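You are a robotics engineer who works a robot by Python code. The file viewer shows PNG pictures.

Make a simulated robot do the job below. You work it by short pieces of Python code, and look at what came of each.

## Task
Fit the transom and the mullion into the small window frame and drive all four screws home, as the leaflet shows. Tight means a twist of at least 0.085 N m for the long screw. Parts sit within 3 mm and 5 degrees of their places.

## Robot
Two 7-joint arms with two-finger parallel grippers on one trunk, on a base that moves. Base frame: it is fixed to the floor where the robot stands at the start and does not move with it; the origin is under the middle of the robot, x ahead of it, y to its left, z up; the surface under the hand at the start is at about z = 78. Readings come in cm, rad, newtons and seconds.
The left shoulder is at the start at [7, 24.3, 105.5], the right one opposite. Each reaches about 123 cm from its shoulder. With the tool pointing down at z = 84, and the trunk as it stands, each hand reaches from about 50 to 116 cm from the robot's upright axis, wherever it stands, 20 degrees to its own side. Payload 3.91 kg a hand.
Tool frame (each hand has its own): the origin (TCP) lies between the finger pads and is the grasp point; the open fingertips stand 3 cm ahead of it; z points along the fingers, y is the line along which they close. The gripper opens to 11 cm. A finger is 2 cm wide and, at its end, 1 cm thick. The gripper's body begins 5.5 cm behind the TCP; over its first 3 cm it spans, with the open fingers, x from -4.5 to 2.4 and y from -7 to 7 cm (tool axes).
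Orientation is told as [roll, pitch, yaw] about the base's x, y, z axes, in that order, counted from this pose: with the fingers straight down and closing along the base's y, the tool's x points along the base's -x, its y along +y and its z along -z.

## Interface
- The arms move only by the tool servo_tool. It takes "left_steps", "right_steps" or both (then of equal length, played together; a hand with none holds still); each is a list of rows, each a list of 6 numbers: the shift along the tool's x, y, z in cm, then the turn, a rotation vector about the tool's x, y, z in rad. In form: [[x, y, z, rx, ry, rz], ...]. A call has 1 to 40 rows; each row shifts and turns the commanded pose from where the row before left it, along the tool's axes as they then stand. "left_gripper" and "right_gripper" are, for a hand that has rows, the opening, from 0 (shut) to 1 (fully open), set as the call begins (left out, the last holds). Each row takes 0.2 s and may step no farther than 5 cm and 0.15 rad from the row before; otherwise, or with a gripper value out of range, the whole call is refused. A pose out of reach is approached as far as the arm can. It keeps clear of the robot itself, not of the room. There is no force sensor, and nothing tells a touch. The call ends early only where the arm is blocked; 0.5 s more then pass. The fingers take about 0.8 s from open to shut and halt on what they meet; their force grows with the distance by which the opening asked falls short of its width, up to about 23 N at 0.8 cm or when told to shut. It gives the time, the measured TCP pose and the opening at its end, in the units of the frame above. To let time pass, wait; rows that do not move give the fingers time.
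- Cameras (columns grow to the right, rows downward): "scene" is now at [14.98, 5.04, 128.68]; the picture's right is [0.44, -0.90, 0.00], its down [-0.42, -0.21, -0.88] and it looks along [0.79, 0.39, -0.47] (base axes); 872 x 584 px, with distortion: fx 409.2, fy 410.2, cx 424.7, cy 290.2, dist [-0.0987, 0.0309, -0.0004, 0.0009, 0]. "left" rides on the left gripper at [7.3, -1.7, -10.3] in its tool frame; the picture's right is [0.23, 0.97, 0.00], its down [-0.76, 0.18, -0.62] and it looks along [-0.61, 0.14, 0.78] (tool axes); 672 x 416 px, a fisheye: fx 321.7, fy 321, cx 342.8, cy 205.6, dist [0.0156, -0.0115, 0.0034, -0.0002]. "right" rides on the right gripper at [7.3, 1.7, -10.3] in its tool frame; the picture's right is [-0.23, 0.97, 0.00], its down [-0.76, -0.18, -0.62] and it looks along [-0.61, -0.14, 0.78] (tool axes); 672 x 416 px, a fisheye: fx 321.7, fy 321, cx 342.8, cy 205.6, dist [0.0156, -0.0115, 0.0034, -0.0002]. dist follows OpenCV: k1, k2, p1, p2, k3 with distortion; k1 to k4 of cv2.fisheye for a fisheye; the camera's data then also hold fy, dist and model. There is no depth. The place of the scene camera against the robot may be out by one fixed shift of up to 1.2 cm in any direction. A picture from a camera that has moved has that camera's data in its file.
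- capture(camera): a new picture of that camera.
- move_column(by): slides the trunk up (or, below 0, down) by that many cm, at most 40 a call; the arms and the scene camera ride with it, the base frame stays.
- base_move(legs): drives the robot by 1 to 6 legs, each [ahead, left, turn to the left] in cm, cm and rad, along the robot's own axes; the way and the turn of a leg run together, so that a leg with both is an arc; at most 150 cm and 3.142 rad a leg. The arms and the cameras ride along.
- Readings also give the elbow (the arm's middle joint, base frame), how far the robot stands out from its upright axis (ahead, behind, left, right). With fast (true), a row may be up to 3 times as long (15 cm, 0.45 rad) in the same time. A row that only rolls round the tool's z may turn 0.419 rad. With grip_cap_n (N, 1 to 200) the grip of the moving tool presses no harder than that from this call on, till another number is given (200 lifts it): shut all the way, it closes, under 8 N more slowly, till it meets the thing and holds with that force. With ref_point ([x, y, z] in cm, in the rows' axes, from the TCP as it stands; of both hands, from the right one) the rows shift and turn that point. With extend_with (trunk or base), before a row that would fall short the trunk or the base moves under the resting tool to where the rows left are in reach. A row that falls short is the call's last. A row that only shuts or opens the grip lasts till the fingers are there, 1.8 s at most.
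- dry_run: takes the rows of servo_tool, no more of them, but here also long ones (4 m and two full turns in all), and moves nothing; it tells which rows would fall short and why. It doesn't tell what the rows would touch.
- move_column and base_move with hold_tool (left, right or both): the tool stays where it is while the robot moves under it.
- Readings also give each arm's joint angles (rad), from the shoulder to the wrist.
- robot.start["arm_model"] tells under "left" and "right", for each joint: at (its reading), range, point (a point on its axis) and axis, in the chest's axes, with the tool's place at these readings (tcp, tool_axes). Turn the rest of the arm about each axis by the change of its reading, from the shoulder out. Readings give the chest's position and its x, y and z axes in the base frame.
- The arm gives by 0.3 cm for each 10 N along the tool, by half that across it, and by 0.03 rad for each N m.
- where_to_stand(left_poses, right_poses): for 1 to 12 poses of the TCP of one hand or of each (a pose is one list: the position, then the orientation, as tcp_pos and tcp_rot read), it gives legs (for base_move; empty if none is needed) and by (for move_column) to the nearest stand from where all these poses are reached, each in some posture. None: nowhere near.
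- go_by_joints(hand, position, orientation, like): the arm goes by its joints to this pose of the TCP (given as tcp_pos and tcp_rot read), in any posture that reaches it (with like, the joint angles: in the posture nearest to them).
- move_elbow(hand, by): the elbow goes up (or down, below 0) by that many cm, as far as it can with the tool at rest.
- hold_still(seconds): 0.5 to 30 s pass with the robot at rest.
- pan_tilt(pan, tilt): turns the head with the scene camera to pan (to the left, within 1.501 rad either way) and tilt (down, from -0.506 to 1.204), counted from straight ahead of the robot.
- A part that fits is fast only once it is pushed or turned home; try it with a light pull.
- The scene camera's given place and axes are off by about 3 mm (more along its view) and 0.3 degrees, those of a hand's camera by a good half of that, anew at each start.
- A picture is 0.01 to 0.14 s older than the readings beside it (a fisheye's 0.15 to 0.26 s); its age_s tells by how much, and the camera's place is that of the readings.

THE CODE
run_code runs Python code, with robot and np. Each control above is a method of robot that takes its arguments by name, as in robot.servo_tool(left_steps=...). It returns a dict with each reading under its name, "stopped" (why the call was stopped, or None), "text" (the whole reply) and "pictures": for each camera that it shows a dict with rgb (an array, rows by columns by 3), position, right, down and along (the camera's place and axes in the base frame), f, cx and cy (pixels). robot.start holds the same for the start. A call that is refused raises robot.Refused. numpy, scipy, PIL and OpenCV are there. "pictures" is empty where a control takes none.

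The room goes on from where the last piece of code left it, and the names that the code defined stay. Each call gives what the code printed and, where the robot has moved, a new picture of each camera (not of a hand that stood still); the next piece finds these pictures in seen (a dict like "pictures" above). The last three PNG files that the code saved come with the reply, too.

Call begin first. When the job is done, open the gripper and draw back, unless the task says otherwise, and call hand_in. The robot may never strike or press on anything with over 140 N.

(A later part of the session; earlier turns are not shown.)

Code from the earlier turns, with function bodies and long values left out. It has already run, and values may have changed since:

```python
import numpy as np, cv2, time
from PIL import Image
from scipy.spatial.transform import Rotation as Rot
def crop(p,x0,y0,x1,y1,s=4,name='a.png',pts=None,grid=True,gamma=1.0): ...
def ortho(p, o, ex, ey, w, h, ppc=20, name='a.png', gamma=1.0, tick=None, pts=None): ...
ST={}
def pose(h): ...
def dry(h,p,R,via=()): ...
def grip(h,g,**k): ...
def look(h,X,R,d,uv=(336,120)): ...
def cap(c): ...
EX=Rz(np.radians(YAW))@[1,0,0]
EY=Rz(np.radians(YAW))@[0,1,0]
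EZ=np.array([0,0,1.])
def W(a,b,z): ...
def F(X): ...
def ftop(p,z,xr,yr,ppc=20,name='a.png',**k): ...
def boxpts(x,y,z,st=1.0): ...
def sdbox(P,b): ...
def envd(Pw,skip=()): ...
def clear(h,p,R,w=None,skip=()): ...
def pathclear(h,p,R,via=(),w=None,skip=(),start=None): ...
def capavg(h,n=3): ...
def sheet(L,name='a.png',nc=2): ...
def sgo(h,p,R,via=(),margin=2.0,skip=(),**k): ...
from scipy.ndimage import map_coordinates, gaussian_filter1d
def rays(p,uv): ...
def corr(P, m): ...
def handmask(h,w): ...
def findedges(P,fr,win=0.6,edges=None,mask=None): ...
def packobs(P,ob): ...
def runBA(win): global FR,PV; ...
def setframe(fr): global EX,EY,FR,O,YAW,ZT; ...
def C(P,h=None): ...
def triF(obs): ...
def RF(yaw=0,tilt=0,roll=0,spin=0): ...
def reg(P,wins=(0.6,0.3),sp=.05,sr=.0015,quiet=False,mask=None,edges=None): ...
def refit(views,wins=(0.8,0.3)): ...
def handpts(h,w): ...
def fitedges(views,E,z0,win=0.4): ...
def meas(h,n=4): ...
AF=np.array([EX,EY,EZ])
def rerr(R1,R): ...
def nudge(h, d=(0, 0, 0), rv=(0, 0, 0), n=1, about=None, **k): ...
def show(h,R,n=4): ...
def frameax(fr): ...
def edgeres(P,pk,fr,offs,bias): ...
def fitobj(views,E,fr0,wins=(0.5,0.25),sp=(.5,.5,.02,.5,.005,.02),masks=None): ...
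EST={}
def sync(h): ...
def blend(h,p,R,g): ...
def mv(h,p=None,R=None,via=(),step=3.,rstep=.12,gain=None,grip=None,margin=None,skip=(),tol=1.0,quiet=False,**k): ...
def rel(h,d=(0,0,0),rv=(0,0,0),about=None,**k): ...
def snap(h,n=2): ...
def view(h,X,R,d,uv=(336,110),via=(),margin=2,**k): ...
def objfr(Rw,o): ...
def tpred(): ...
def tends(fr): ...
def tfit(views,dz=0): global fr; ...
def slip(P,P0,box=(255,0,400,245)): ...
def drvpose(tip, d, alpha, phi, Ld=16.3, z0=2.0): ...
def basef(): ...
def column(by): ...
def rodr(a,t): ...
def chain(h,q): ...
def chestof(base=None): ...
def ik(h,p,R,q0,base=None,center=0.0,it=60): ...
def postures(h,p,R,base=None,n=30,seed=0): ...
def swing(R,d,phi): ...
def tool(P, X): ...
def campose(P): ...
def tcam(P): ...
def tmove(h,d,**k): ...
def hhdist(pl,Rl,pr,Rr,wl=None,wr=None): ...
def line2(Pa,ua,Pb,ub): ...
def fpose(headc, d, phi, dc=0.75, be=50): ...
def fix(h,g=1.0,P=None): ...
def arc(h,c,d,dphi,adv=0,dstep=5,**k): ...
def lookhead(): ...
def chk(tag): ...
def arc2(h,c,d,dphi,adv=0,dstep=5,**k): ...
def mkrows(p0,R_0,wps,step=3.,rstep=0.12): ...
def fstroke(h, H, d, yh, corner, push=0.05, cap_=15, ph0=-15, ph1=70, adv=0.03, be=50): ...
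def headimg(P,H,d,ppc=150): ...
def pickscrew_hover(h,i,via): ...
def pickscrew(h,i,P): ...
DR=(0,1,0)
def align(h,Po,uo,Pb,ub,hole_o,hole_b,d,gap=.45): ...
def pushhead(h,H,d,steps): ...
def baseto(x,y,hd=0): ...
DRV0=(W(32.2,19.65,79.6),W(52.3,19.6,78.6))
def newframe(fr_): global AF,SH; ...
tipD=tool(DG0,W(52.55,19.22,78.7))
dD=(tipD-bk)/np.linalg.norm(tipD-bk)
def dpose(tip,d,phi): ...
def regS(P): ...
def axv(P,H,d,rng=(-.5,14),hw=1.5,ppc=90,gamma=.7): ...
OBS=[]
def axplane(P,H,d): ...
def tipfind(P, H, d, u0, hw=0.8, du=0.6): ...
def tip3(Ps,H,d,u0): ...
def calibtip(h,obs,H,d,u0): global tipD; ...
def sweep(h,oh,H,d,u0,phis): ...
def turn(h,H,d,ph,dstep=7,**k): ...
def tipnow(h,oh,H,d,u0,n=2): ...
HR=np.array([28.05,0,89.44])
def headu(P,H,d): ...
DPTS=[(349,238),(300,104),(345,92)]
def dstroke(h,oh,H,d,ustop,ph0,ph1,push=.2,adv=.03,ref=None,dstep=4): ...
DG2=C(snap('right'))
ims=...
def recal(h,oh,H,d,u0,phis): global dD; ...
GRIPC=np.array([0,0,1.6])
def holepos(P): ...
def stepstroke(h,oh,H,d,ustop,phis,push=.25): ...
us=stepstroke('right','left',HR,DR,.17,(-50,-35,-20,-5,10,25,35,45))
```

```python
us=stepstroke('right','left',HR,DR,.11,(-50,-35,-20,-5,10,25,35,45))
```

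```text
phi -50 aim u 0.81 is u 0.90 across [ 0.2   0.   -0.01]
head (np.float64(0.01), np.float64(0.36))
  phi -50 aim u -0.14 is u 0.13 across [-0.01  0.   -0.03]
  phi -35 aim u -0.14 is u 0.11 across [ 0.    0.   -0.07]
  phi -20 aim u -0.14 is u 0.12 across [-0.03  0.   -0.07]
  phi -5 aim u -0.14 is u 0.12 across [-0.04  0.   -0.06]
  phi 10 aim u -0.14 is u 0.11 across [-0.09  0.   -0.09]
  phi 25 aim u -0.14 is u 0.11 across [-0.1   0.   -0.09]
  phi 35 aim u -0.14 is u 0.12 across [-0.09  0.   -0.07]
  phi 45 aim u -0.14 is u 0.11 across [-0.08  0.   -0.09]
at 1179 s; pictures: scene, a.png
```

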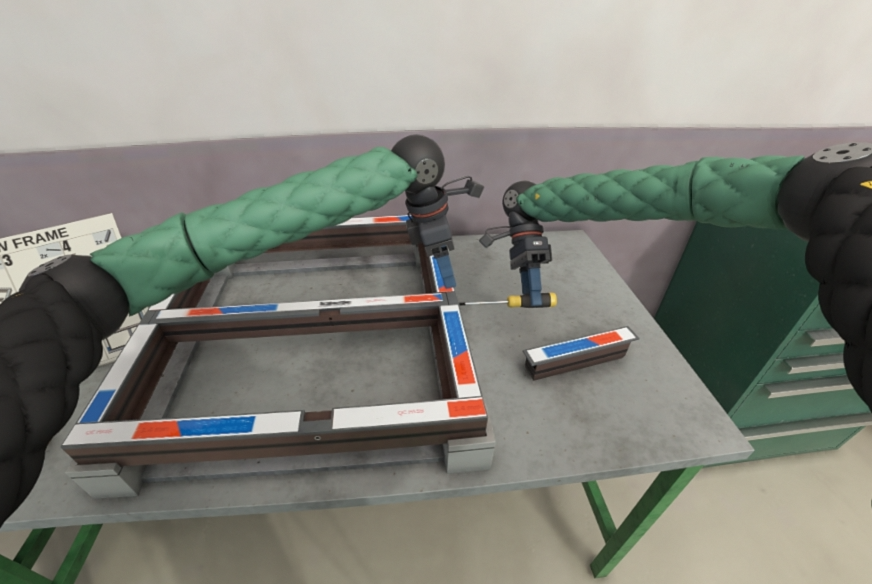

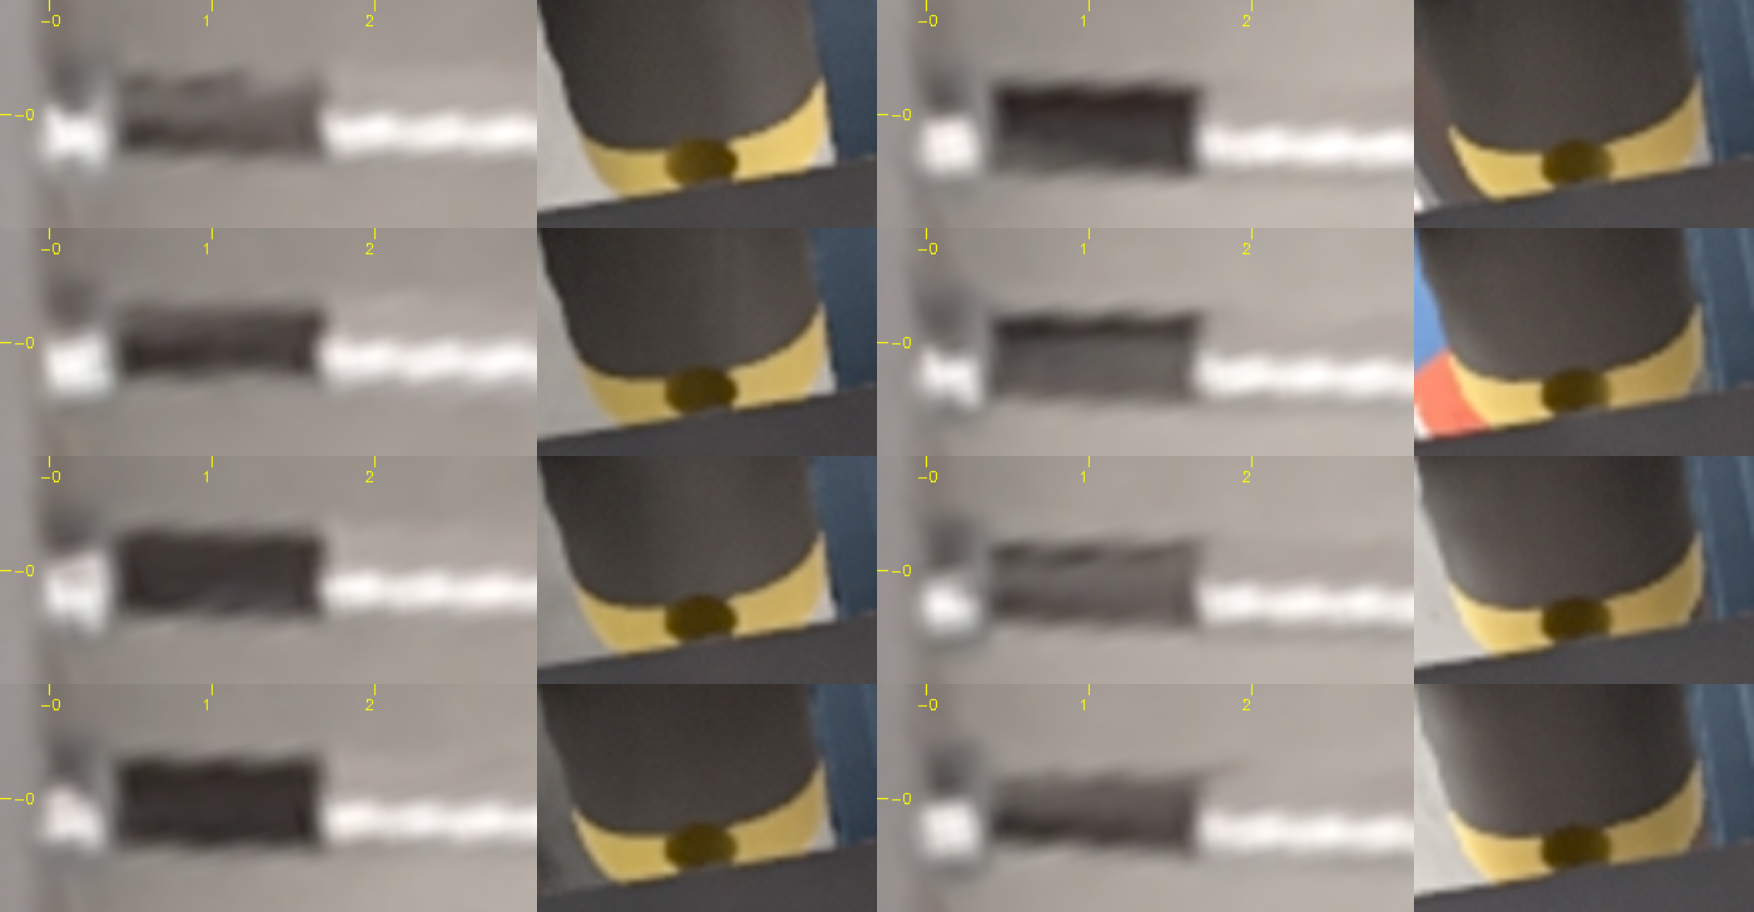

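```python
def transy(P):
    E=dict(a=[1,3.0,[(27.9,29.2)],1]);dw=np.arange(1.2,3.8,.01)
    im=ortho(P,W(0,0,91.04),EY,EX,(1.2,3.8),(26.4,27.2),100,None,tick=0).astype(float).mean((0,2))
    im2=ortho(P,W(0,0,91.04),EY,EX,(1.2,3.8),(27.45,27.6),100,None,tick=0).astype(float).mean((0,2))
    b=np.median(im);w=np.maximum(b-im-3,0);g=gaussian_filter1d(im2,4,order=1);g[:130]=0;k=np.maximum(g-.5*g.max(),0)
    return 'gap centre %.3f, darkness %.1f, label end %.3f'%((dw[:len(w)]*w).sum()/w.sum(),w.sum()/100,(dw[:len(k)]*k).sum()/k.sum())
print('start',transy(OBS[0][0]));print('now',transy(reg(snap('left',3),quiet=True)))
us=stepstroke('right','left',HR,DR,.11,(-50,-35,-20,-5,10,25,35,45))
print('after',transy(reg(snap('left',3),quiet=True)))
```

```text
start gap centre 1.996, darkness 10.0, label end 3.018
now gap centre 2.047, darkness 9.0, label end 3.013
  phi -50 aim u 0.81 is u 0.88 across [-0.05  0.    0.13]
head (np.float64(-0.01), np.float64(0.29))
  phi -50 aim u -0.14 is u 0.12 across [-0.05  0.   -0.07]
  phi -35 aim u -0.14 is u 0.11 across [-0.04  0.   -0.05]
  phi -20 aim u -0.14 is u 0.11 across [-0.06  0.   -0.06]
  phi -5 aim u -0.14 is u 0.11 across [-0.06  0.   -0.06]
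  phi 10 aim u -0.14 is u 0.11 across [-0.06  0.   -0.08]
  phi 25 aim u -0.14 is u 0.10 across [-0.07  0.   -0.09]
  phi 35 aim u -0.14 is u 0.12 across [-0.06  0.   -0.09]
  phi 45 aim u -0.14 is u 0.11 across [-0.06  0.   -0.09]
after gap centre 1.995, darkness 7.8, label end 3.012
at 1210 s; pictures: scene, a.png
```

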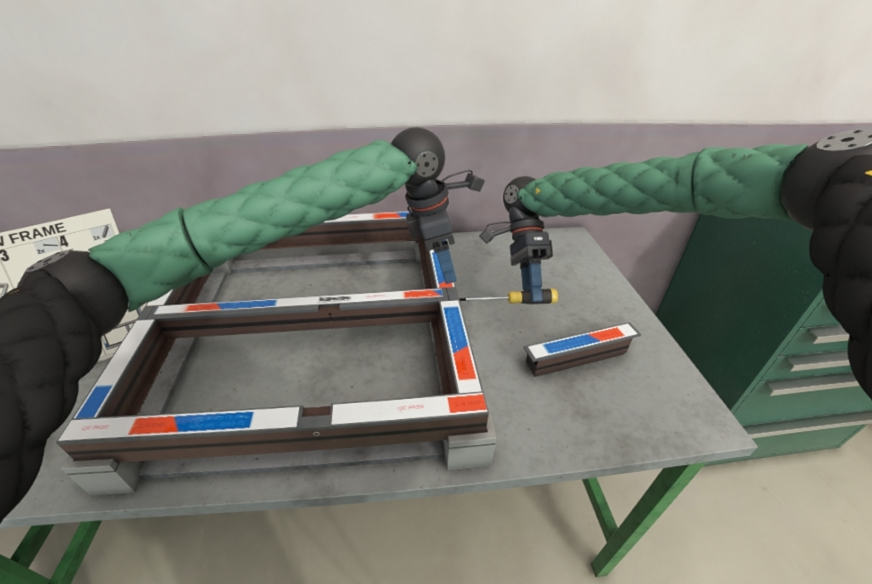

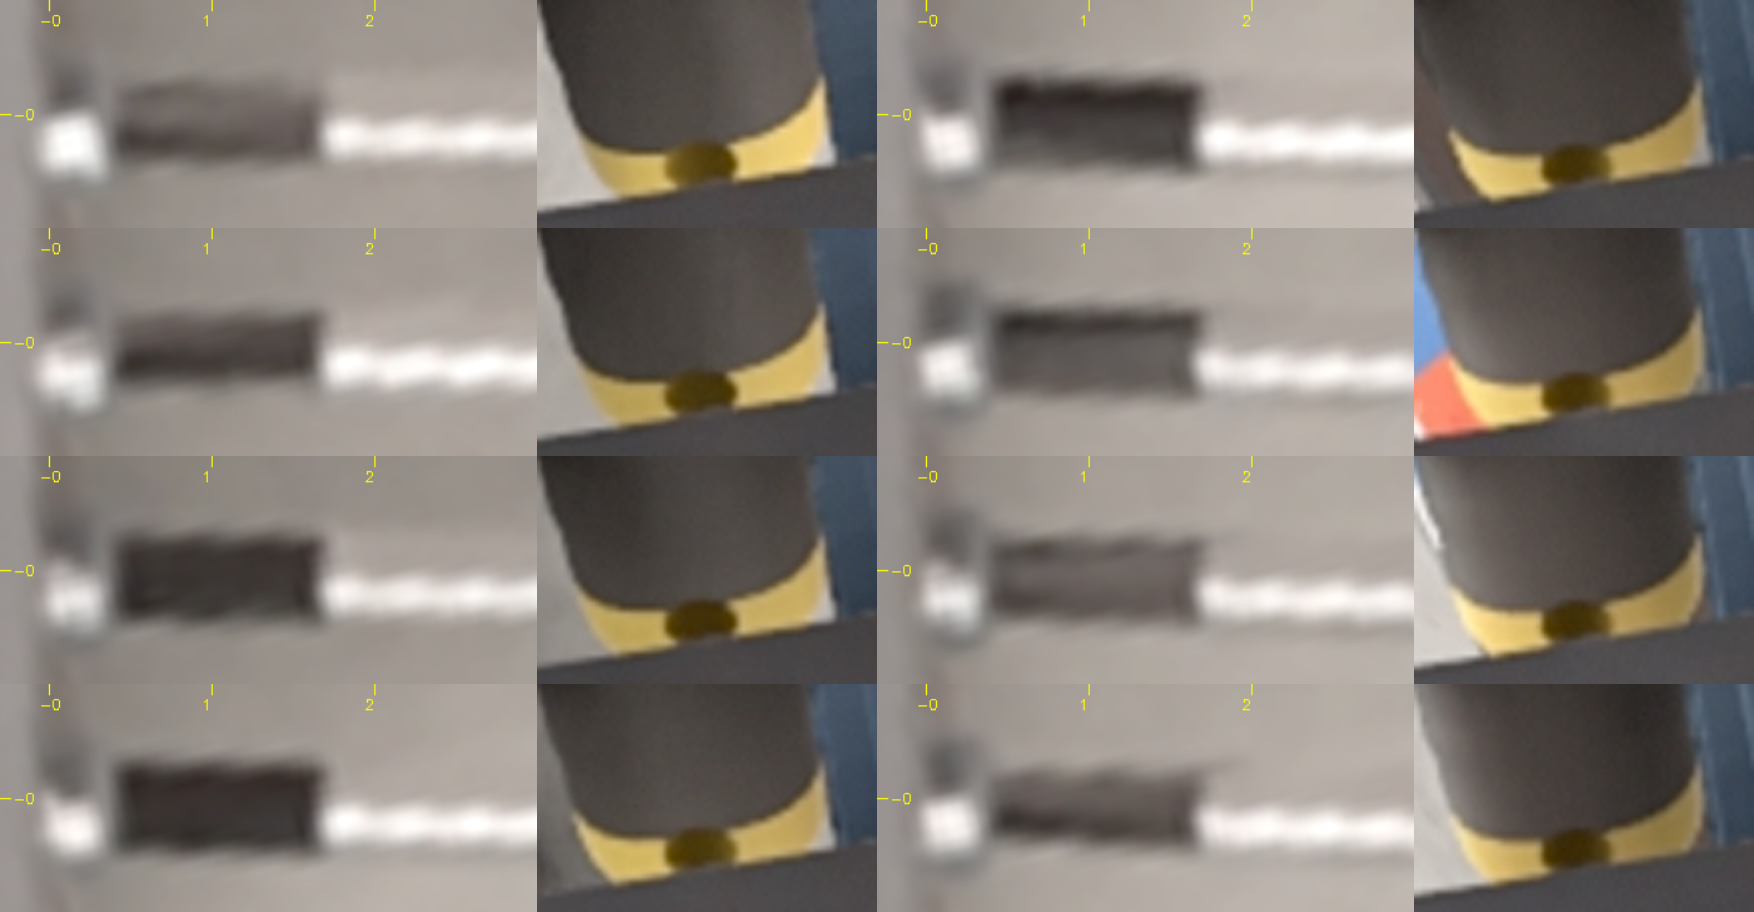

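```python
def faceimg(P,H,d,u=.38,ppc=300,r=.7):
    dw=AF.T@np.array(d,float);return ortho(P,W(*H)-dw*u,np.cross(dw,EZ),-EZ,(-r,r),(-r,r),ppc,None,gamma=.7,tick=0)
rel('right',(0,-1.5,0),step=.2,quiet=True);turn('right',HR,DR,0,dstep=8)
OBSR=EST['left']
Rf=RF(90,50);pf=look('left',W(*HR),Rf,16.5,(336,70));print(F(pf),clear('left',pf,Rf)[:2])
pb=EST['right'][0]-EY*22+EZ*2;print(hhdist(pf,Rf,pb,EST['right'][1]))
mv('right',pb,None,margin=2,gain=0)
dry('left',pf,Rf,[(W(28,0,101),RF(90,20))])
mv('left',pf,Rf,via=[(W(28,0,101),RF(90,20))],margin=1.2,step=2,rstep=.08)
FA=reg(snap('left',4));Image.fromarray(faceimg(FA,HR,DR)).save('a.png')
```

```text
[26.881 -2.28  95.505] [(1.9, 'finger', 'rj'), (10.1, 'body', 'rj')]
[(5.7, 'wrist', 'cam'), (10.3, 'cam', 'cam')]
right aim [ 28.05 -39.44  93.04] err [-0.54  0.64 -0.34] [ 0.47 -0.62 -0.71] w 3.15 q [ 1.87  1.13 -2.1   1.66 -1.46  1.29 -1.09]
every row is in reach
left aim [26.88 -2.28 95.51] err [ 0.19 -0.06 -0.29] [ 0.19  0.07 -0.07] w 6.61 q [ 1.83 -0.19 -2.17  1.25  1.79 -1.9   2.83]
reg n 29 med 0.07 shift F [-0.02  0.13 -0.08] turn [0.1  0.11 0.09]
at 1220 s; pictures: scene, right, left, a.png
```

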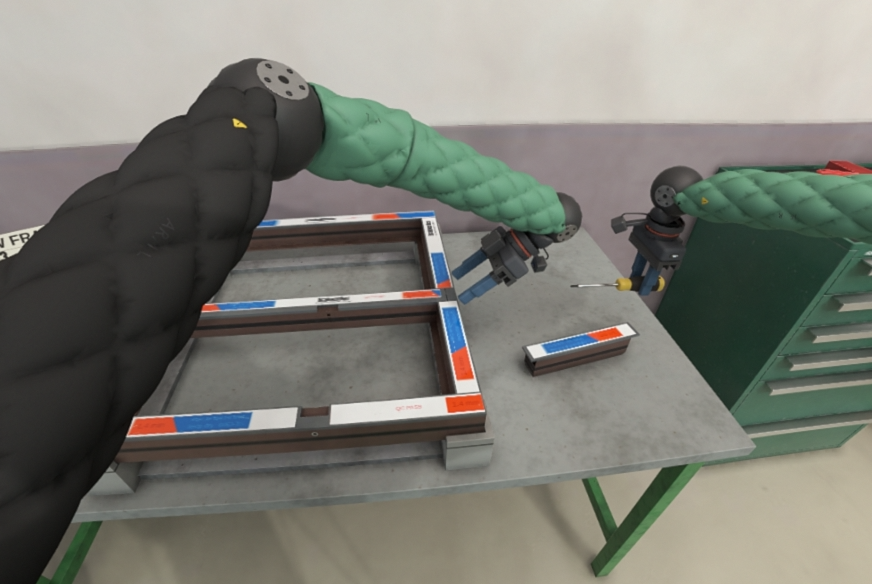

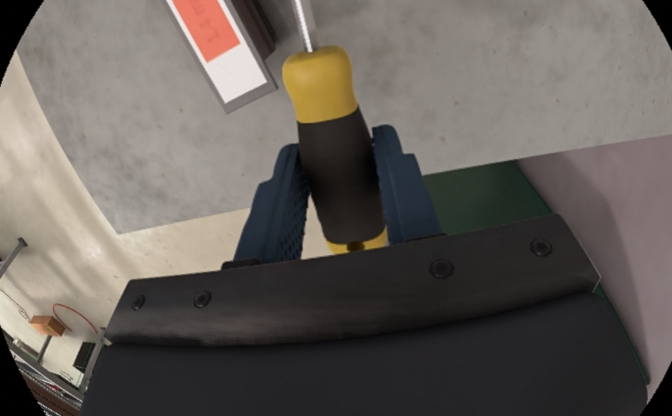

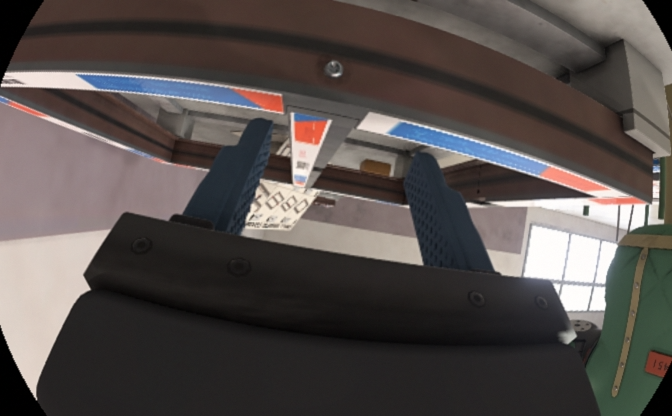

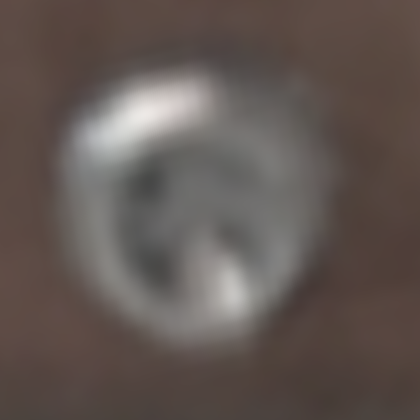

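```python
def resync(h,n=3):
    # average the readings of the tool and of its camera over a few tiny moves
    es=[];rs=[]
    for i in range(n):
        rel(h,(0,0,.25*(-1)**i),quiet=True,tol=2);P=C(snap(h,1))
        for p,R in(pose(h),campose(P)): es.append(p-EST[h][0]);rs.append(Rot.from_matrix(R@EST[h][1].T).as_rotvec())
    e=np.mean(es,0);r=np.mean(rs,0);EST[h]=(EST[h][0]+e,Rot.from_rotvec(r).as_matrix()@EST[h][1]);print('resync',(AF@e).round(2),(AF@np.degrees(r)).round(2))
def settip(h,X,g=1.0):
    global tipD,dD
    p,R=EST[h];tipD=tipD+g*(R.T@(X-p)-tipD);v=tipD-GRIPC;dD=v/np.linalg.norm(v)
FACER=EST['left']
mv('left',*OBSR,via=[(W(28,0,101),RF(90,20))],margin=1.2,step=2,rstep=.08)
p,R=EST['right'];X=p+R@tipD
resync('right');settip('right',X+[0,0,.25]);print(tipD,dD)
mv('right',*dpose(HR-[0,2.5,0],DR,0),gain=0,margin=2)
act,Pl,Ps=tipnow('right','left',HR,DR,2.5);settip('right',W(*(HR+act)))
obs=recal('right','left',HR,DR,1.3,(45,0,-50))
```

```text
left aim [ 27.16   3.05 100.63] err [-0.15  0.29  0.11] [ 0.05 -0.25 -0.04] w 6.61 q [ 1.74  0.37 -1.78  1.66  1.79 -1.16  2.81]
resync [-0.57  0.57 -0.32] [ 0.47 -0.6  -0.72]
[15.494  0.626  1.454] [ 0.999  0.04  -0.009]
right aim [ 28.05 -17.99  91.04] err [0.05 0.11 0.06] [ 0.2  -0.07  0.09] w 3.15 q [ 1.85  0.88 -2.1   1.78 -1.47  1.23 -0.78]
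  phi 0 aim u 2.50 is u 2.54 across [-0.27  0.   -0.12]
reading - aim [0.05 0.16 0.02] [ 0.25 -0.07  0.32]
  tip off [-0.07 -0.04 -0.05] [array([0.07, 1.34]), array([0.08, 1.35])]
  tip off [ 0.06  0.01 -0.17] [array([-0.06,  1.29]), array([0.09, 1.33])]
  tip off [ 0.21 -0.03  0.01] [array([-0.21,  1.33]), array([-0.15,  1.35])]
tool corr [-0.02  0.04  0.2 ] hand corr [ 0.04 -0.    0.09] res [ 0.02 -0.02  0.03 -0.02  0.02 -0.05  0.   -0.01  0.03]
tipD [15.443  0.386  1.774] dD [1.    0.025 0.011]
at 1240 s; pictures: scene, right, left
```

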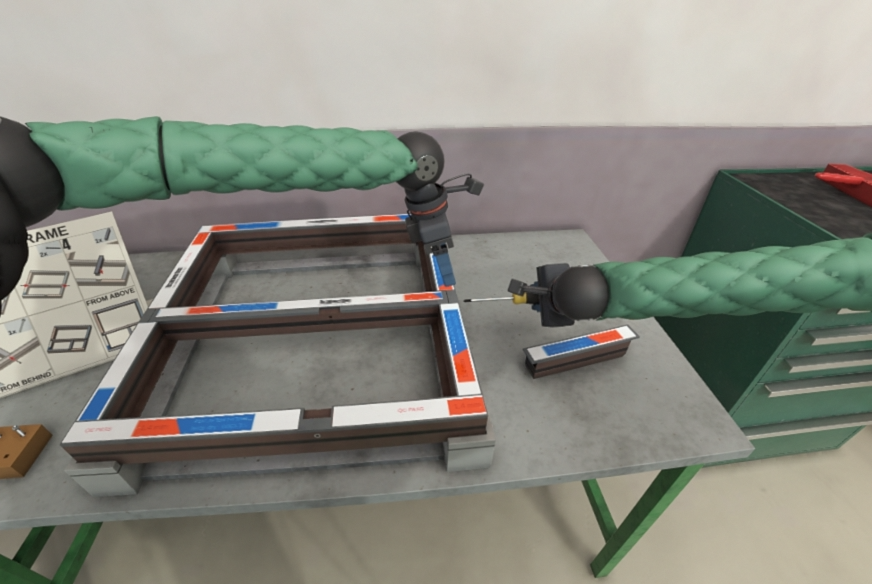

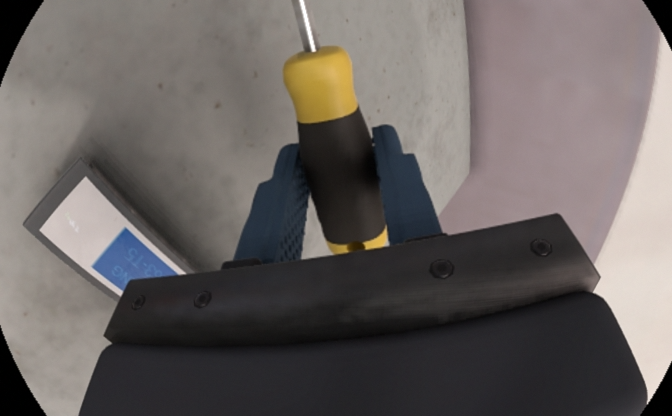

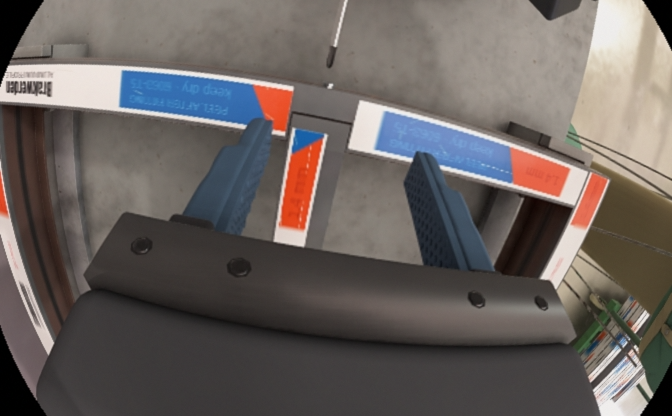

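```python
def stepstroke(h,oh,H,d,ustop,phis,push=.25,dstep=3):
    d=np.array(d,float)
    def tou(u):
        p,R=EST[h];rel(h,d*(-u-(F(p+R@tipD)-H)@d),step=.15,quiet=True)
    tou(ustop+.8);turn(h,H,d,phis[0],dstep=8)
    mv(h,*dpose(H-d*(ustop+.8),d,phis[0]),gain=0,quiet=True)
    act,Pl,Ps=tipnow(h,oh,H,d,ustop+.8);print('head',headu(Pl,H,d));settip(h,W(*(H+act)),.8)
    mv(h,*dpose(H-d*(ustop+.5),d,phis[0]),gain=0,quiet=True);tou(ustop-push);ims=[]
    for ph in phis:
        turn(h,H,d,ph,dstep=dstep);a,Pl,_=tipnow(h,oh,H,d,ustop);Pg=C(snap(h,1))
        ims.append(np.hstack([cv2.resize(axv(Pl,H,d,(-.3,3),.7,130),(537,228)),holepos(Pg)]))
    tou(ustop+1.0)
    if len(ims)%2: ims.append(ims[0]*0)
    n=len(ims)//2;Image.fromarray(np.hstack([np.vstack(ims[:n]),np.vstack(ims[n:])])).save('a.png');return -a@d
def facelookR():
    turn('right',HR,DR,0,dstep=8)
    mv('right',*dpose(HR+[0,-23.5,2],DR,0),margin=2,gain=0,quiet=True)
    mv('left',*FACER,via=[(W(28,0,101),RF(90,20))],margin=1.2,step=2,rstep=.08,quiet=True)
    P=reg(snap('left',4))
    mv('left',*OBSR,via=[(W(28,0,101),RF(90,20))],margin=1.2,step=2,rstep=.08,quiet=True)
    mv('right',*dpose(HR+[0,-1.5,0],DR,0),margin=2,gain=0,quiet=True);return P
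us=stepstroke('right','left',HR,DR,.11,(-45,0))
FB=facelookR()
Image.fromarray(np.hstack([faceimg(FA,HR,DR),faceimg(FB,HR,DR)])).save('b.png')
```

```text
phi -45 aim u 0.91 is u 0.97 across [ 0.03  0.   -0.01]
head (np.float64(-0.04), np.float64(0.32))
  phi -45 aim u -0.14 is u 0.15 across [-0.05  0.   -0.07]
  phi 0 aim u -0.14 is u 0.10 across [-0.06  0.   -0.03]
reg n 29 med 0.07 shift F [-0.09  0.24 -0.03] turn [ 0.06  0.15 -0.06]
at 1265 s; pictures: scene, right, a.png, b.png
```

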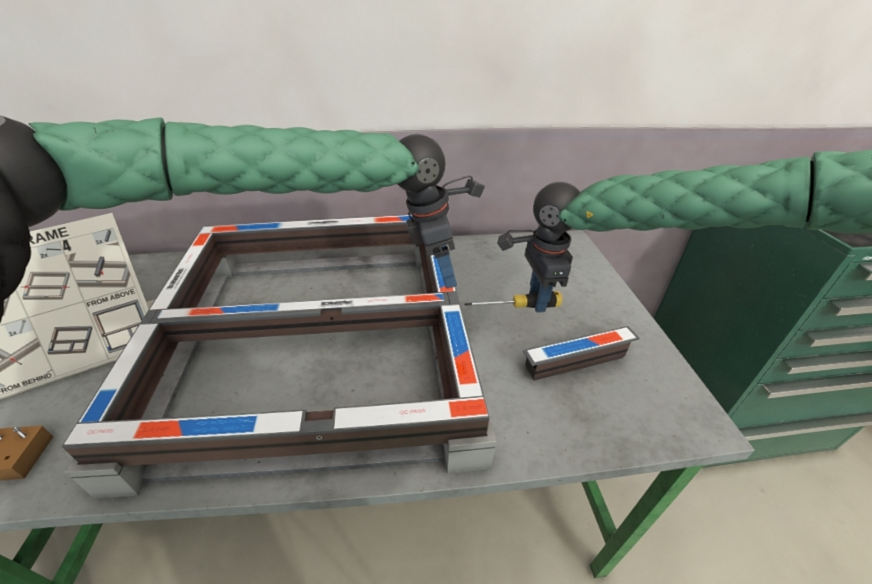

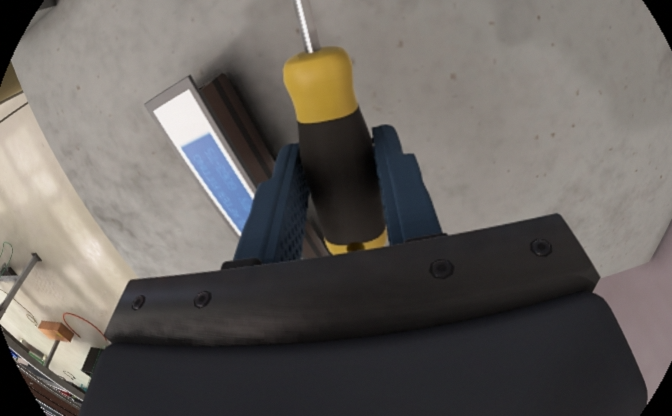

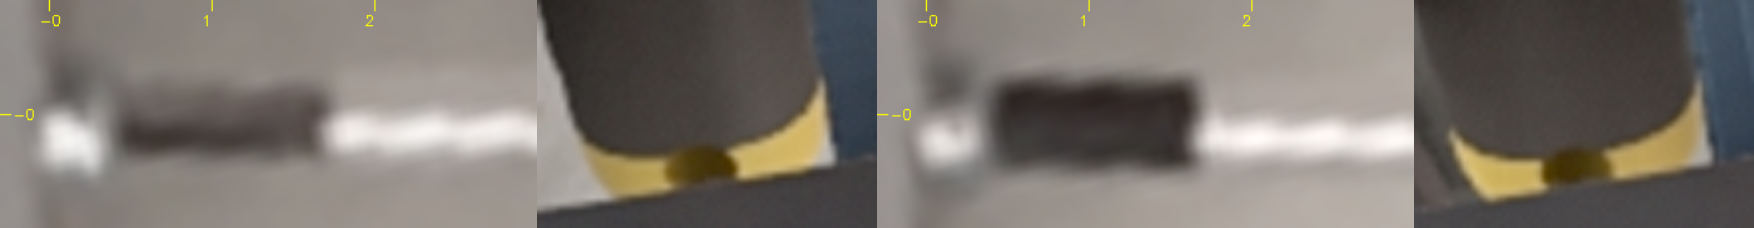

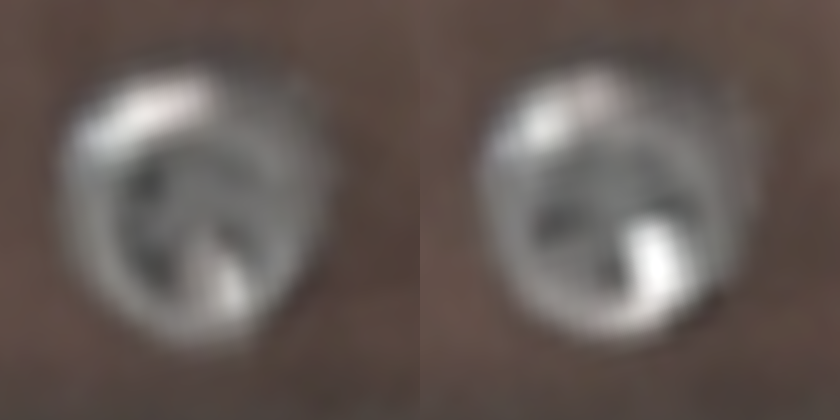

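```python
us=stepstroke('right','left',HR,DR,.11,(-50,-35,-20,-5,10,25,35,45))
print('after',transy(reg(snap('left',3),quiet=True)),ST['right_grip_width'])
```

```text
phi -50 aim u 0.91 is u 0.83 across [ 0.17  0.   -0.07]
head (np.float64(-0.04), np.float64(0.3))
  phi -50 aim u -0.14 is u 0.19 across [-0.02  0.   -0.1 ]
  phi -35 aim u -0.14 is u 0.20 across [-0.02  0.   -0.09]
  phi -20 aim u -0.14 is u 0.20 across [-0.05  0.   -0.07]
  phi -5 aim u -0.14 is u 0.10 across [-0.06  0.   -0.05]
  phi 10 aim u -0.14 is u 0.10 across [-0.06  0.   -0.07]
  phi 25 aim u -0.14 is u 0.11 across [-0.07  0.   -0.07]
  phi 35 aim u -0.14 is u 0.12 across [-0.08  0.   -0.08]
  phi 45 aim u -0.14 is u 0.11 across [-0.09  0.   -0.07]
after gap centre 1.993, darkness 6.4, label end 3.005 3.26
at 1295 s; pictures: scene, right, a.png
```

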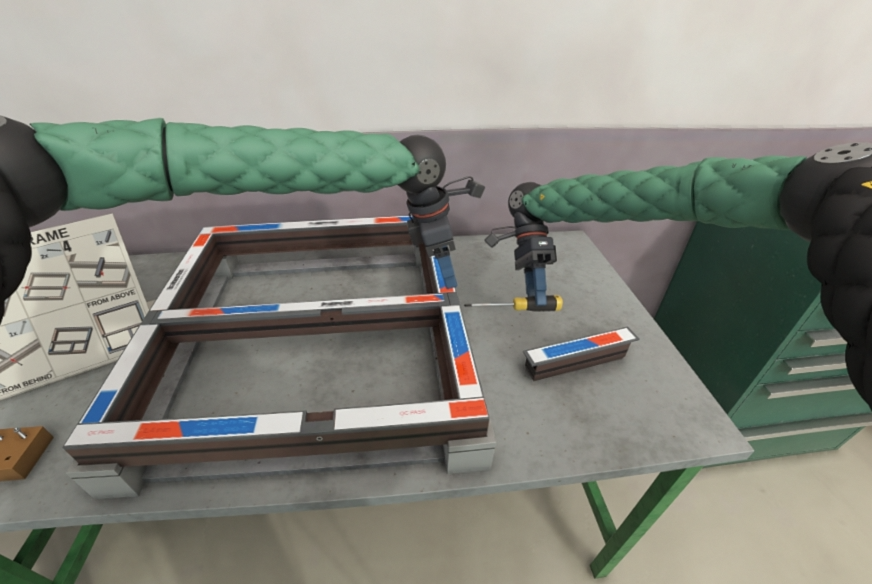

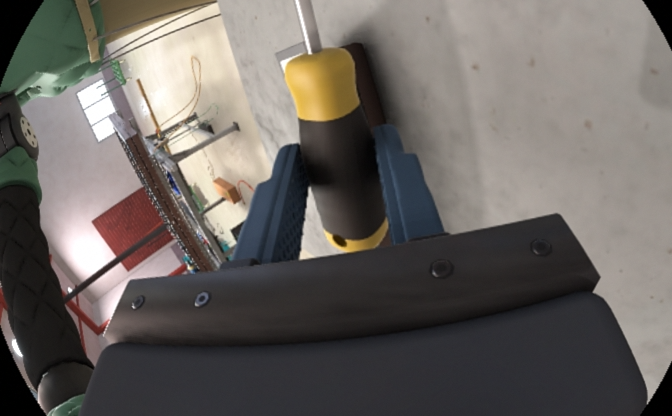

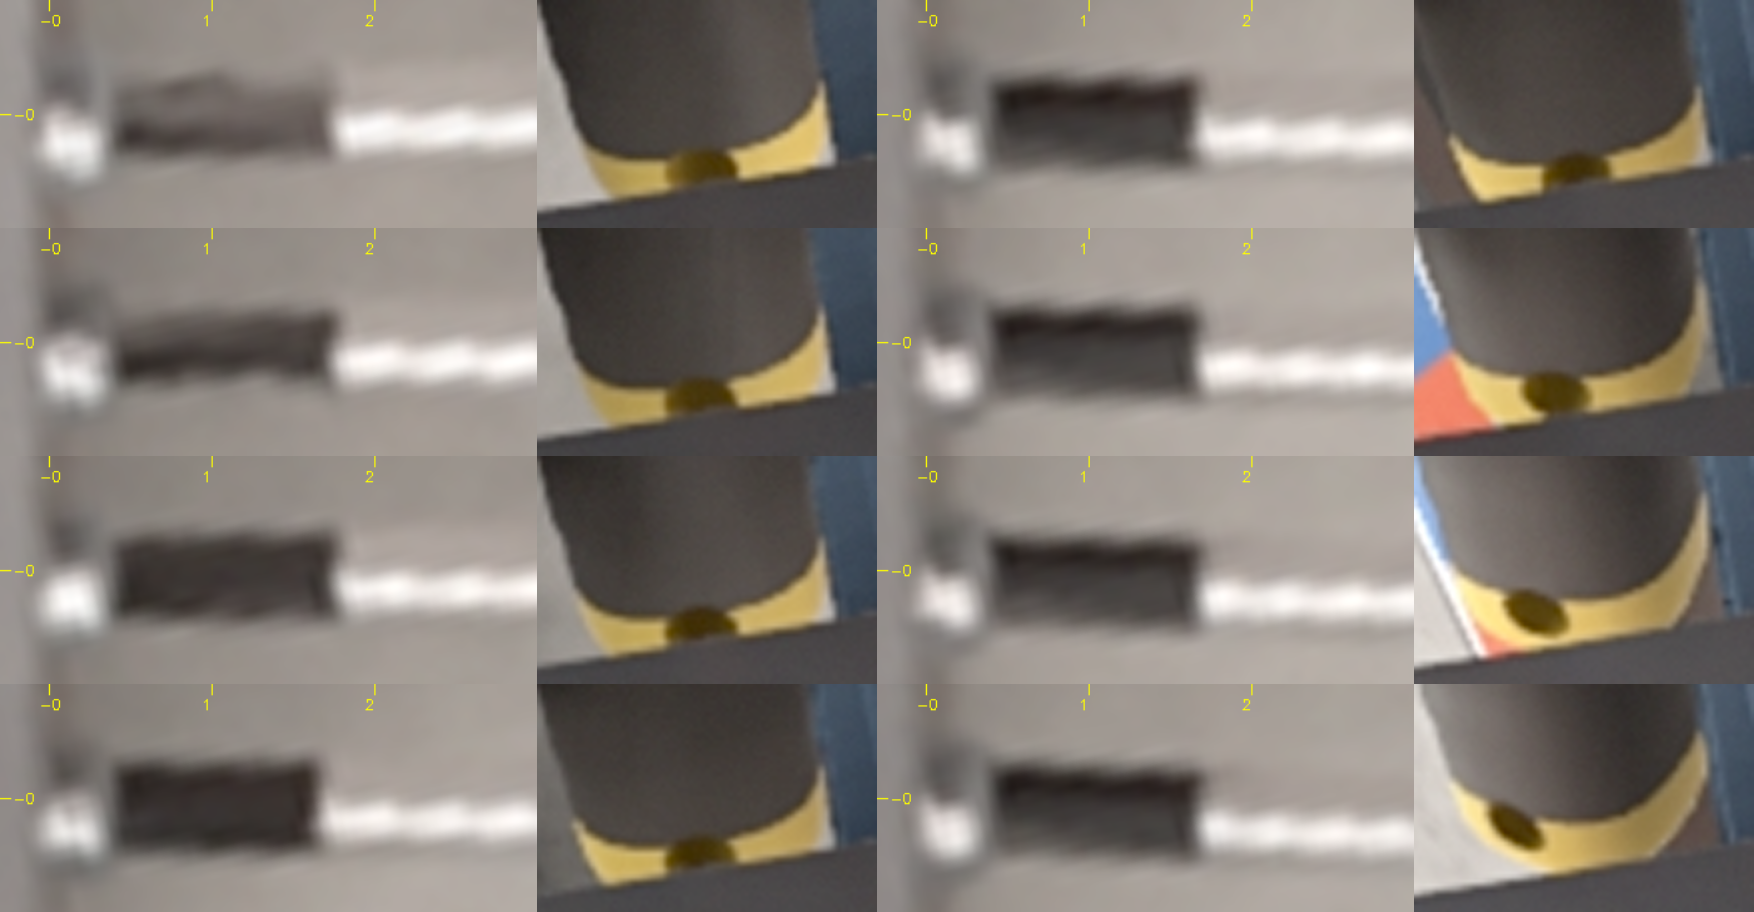

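```python
rel('right',(0,-.7,0),quiet=True);turn('right',HR,DR,0,dstep=8)
act,Pl,Ps=tipnow('right','left',HR,DR,1.8);GRIPC=np.array([0,0,2.05]);settip('right',W(*(HR+act)));print(tipD,dD)
Image.fromarray(axv(Ps,HR,DR,(-.5,23),2.5,55)).save('a.png')
rel('right',(0,-3,0),quiet=True)
mv('left',W(5,50,112),RF(20,0),via=[(W(24,10,106),RF(80,-5))],margin=2)
def layposes(lift=0.0,x0=36.8):
    dw=(DRV0[1]-DRV0[0]);dw/=np.linalg.norm(dw)
    e1=dD;e3=np.array([0,0,1.])-e1*e1[2];e3/=np.linalg.norm(e3);Mt=np.c_[e1,np.cross(e3,e1),e3]
    w3=np.array([0,0,-1.])+dw*dw[2];w3/=np.linalg.norm(w3);R=np.c_[dw,np.cross(w3,dw),w3]@Mt.T
    return DRV0[1]+[0,0,.1+lift]-R@tipD,R
pl,Rl=layposes();print(F(pl),clear('right',pl,Rl),F(pl+Rl@GRIPC))
mv('right',pl+[0,0,18]+EX*1.5,Rl,via=[(W(28,-20,104),EST['right'][1]),(W(32,0,104),RF(-135,3))],margin=2,step=2.5,rstep=.1)
```

```text
phi 0 aim u 1.81 is u 1.85 across [-0.01  0.   -0.36]
[15.411  0.434  2.289] [0.999 0.028 0.016]
left aim [  5.  50. 112.] err [-0.18  0.1   0.09] [ 0.13 -0.01 -0.06] w 6.61 q [ 1.98  1.3  -1.78  2.28  1.77 -1.64  1.33]
[36.946 19.495 81.515] [(0.4, 'finger', 'table'), (2.5, 'body', 'trans'), (3.2, 'wrist', 'trans'), (10.7, 'cam', 'rj2')] [36.876 19.496 79.466]
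right aim [38.45 19.5  99.51] err [ 0.22  0.15 -0.04] [ 0.28  0.23 -0.16] w 3.26 q [ 1.88  0.2  -2.09  1.31 -1.1   1.25  0.92]
at 1310 s; pictures: scene, right, left, a.png
```

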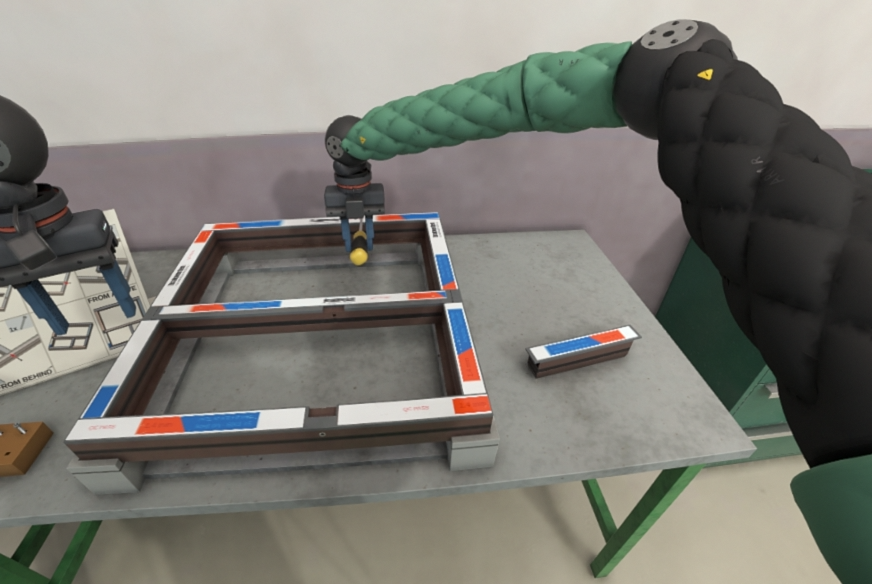

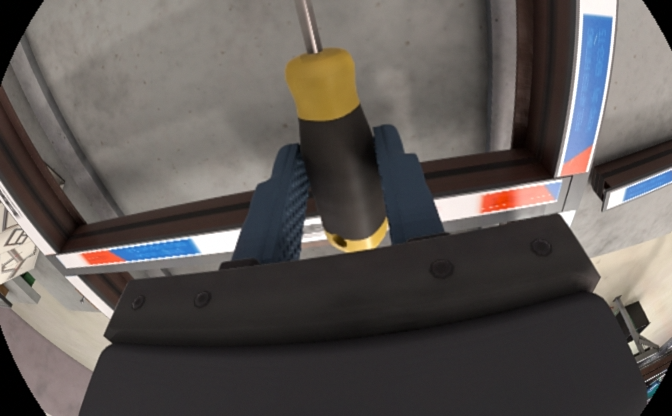

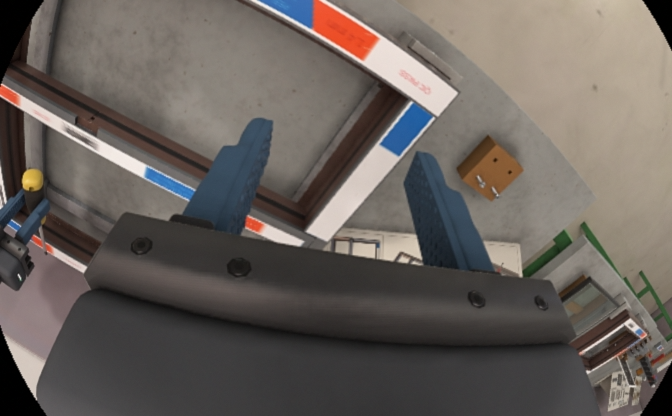

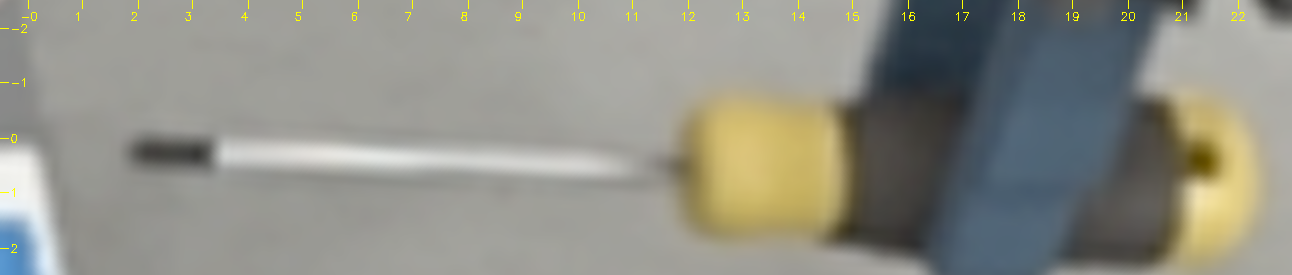

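```python
GRIPC=np.array([0,0,2.5]);settip('right',EST['right'][0]+EST['right'][1]@tipD)
pl,Rl=layposes(0.12);print(F(pl+Rl@GRIPC),F(pl+Rl@tipD),clear('right',pl,Rl))
mv('right',pl+[0,0,3]+EX*.3,Rl,step=1.5,margin=1.5);print(fix('right',.5,C(snap('right')))[1:])
mv('right',pl,Rl,step=.4,gain=0)
P0=C(snap('right'))
grip('right',0.36);grip('right',0.5)
P1=C(snap('right'))
rel('right',(1.5,0,12),step=1.5)
P2=C(snap('right'))
Image.fromarray(np.hstack([crop(q,230,0,450,260,2,None,gamma=.7) for q in(P0,P1,P2)])).save('a.png')
```

```text
[36.876 19.496 79.586] [52.275 19.434 78.82 ] [(0.9, 'finger', 'table'), (2.8, 'body', 'trans'), (4.0, 'wrist', 'trans'), (10.8, 'cam', 'rj2')]
right aim [37.33 19.49 85.08] err [-0.04  0.01  0.12] [ 0.13 -0.13 -0.04] w 3.26 q [ 1.74  0.17 -2.15  1.29 -1.17  1.13  0.94]
(array([-0.04,  0.06, -0.04]), array([ 0.11, -0.07, -0.06]))
right aim [37.03 19.49 82.08] err [0.05 0.03 0.01] [-0.05  0.04 -0.03] w 3.26 q [ 1.71  0.16 -2.17  1.27 -1.19  1.1   0.94]
right width 3.96
right width 5.47
right aim [38.53 19.49 94.08] err [ 0.15 -0.06  0.22] [-0.05  0.15 -0.03] w 5.47 q [ 1.82  0.18 -2.11  1.28 -1.12  1.23  0.91]
at 1320 s; pictures: scene, right, a.png
```

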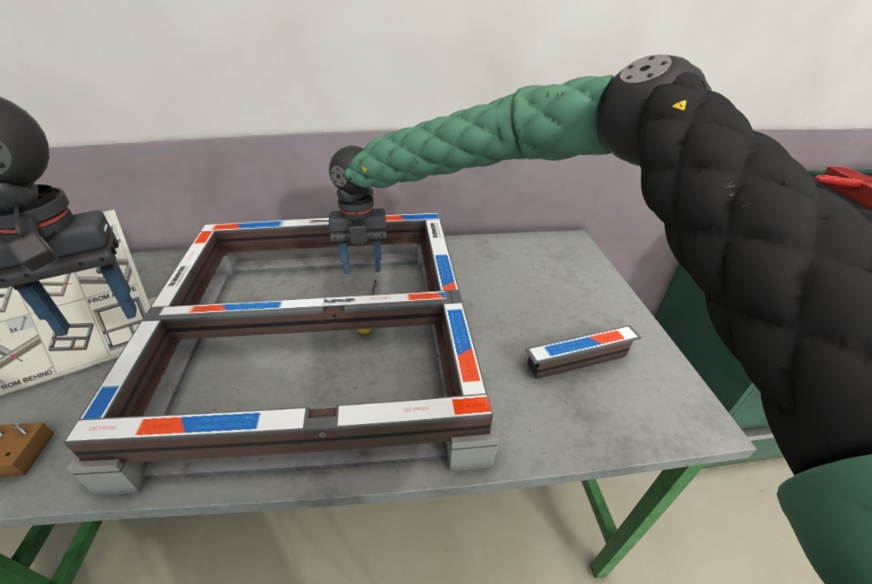

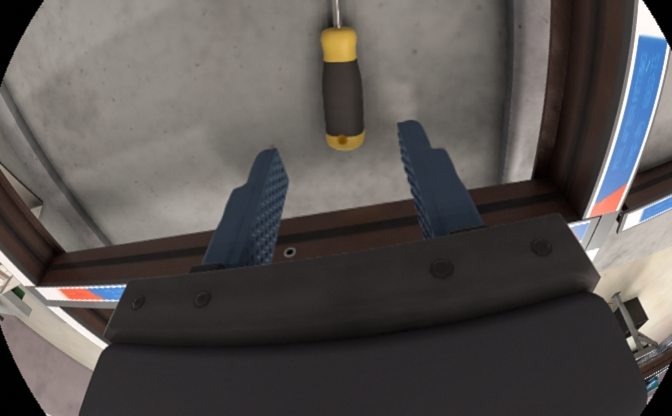

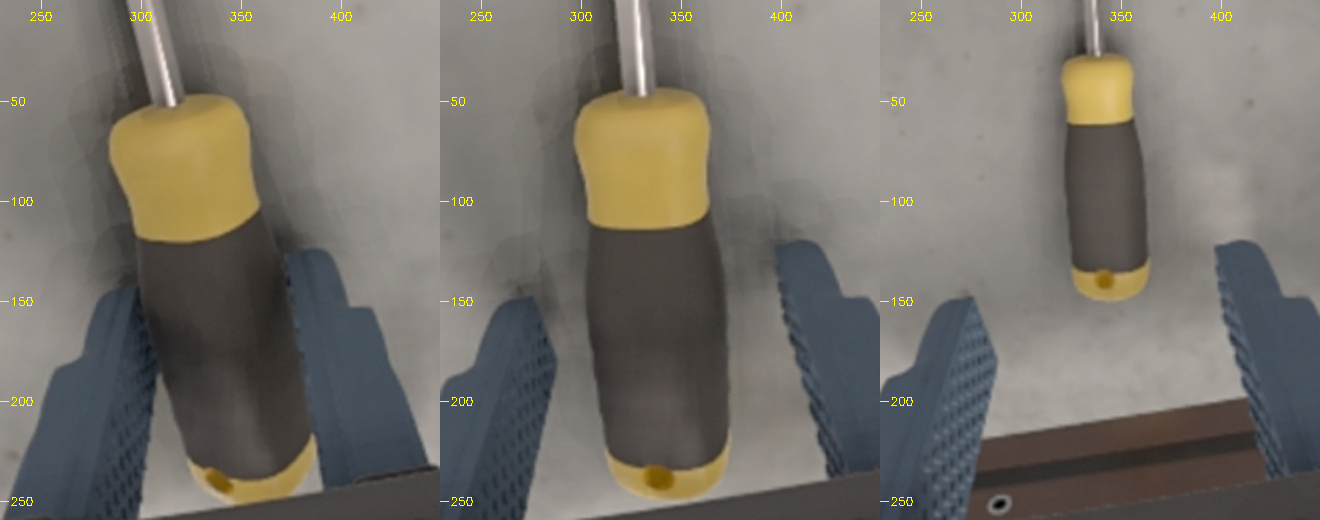

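```python
mv('right',W(8,-10,112),RF(0,0),via=[(W(36,15,106),RF(-150,0)),(W(20,0,110),RF(-80,0))],margin=2,step=3.5,rstep=.14)
via=[(W(15,40,110),RF(-60,0)),(W(34,25,106),RF(-140,0))]
dry('left',W(45,19,94),RF(-188,0),via)
mv('left',W(45,19,94),RF(-188,0),via=via,margin=2,step=3.5,rstep=.14,grip=.5,grip_cap_n=200)
D1=reg(snap('left'))
ftop(D1,79.5,(30,55),(13,25),40,'a.png',gamma=.7)
```

```text
right aim [  8. -10. 112.] err [ 0.16 -0.03  0.19] [-0.06  0.   -0.28] w 5.47 q [ 2.04  1.02 -1.85  2.24 -1.31  1.52 -1.96]
every row is in reach
left aim [45. 19. 94.] err [ 0.11 -0.17 -0.04] [ 0.14  0.15 -0.04] w 5.51 q [ 1.59  0.36 -1.71  1.21  1.63 -1.45 -2.44]
reg n 11 med 0.02 shift F [-0.06  0.13 -0.11] turn [-0.03 -0.17 -0.05]
at 1332 s; pictures: scene, right, left, a.png
```

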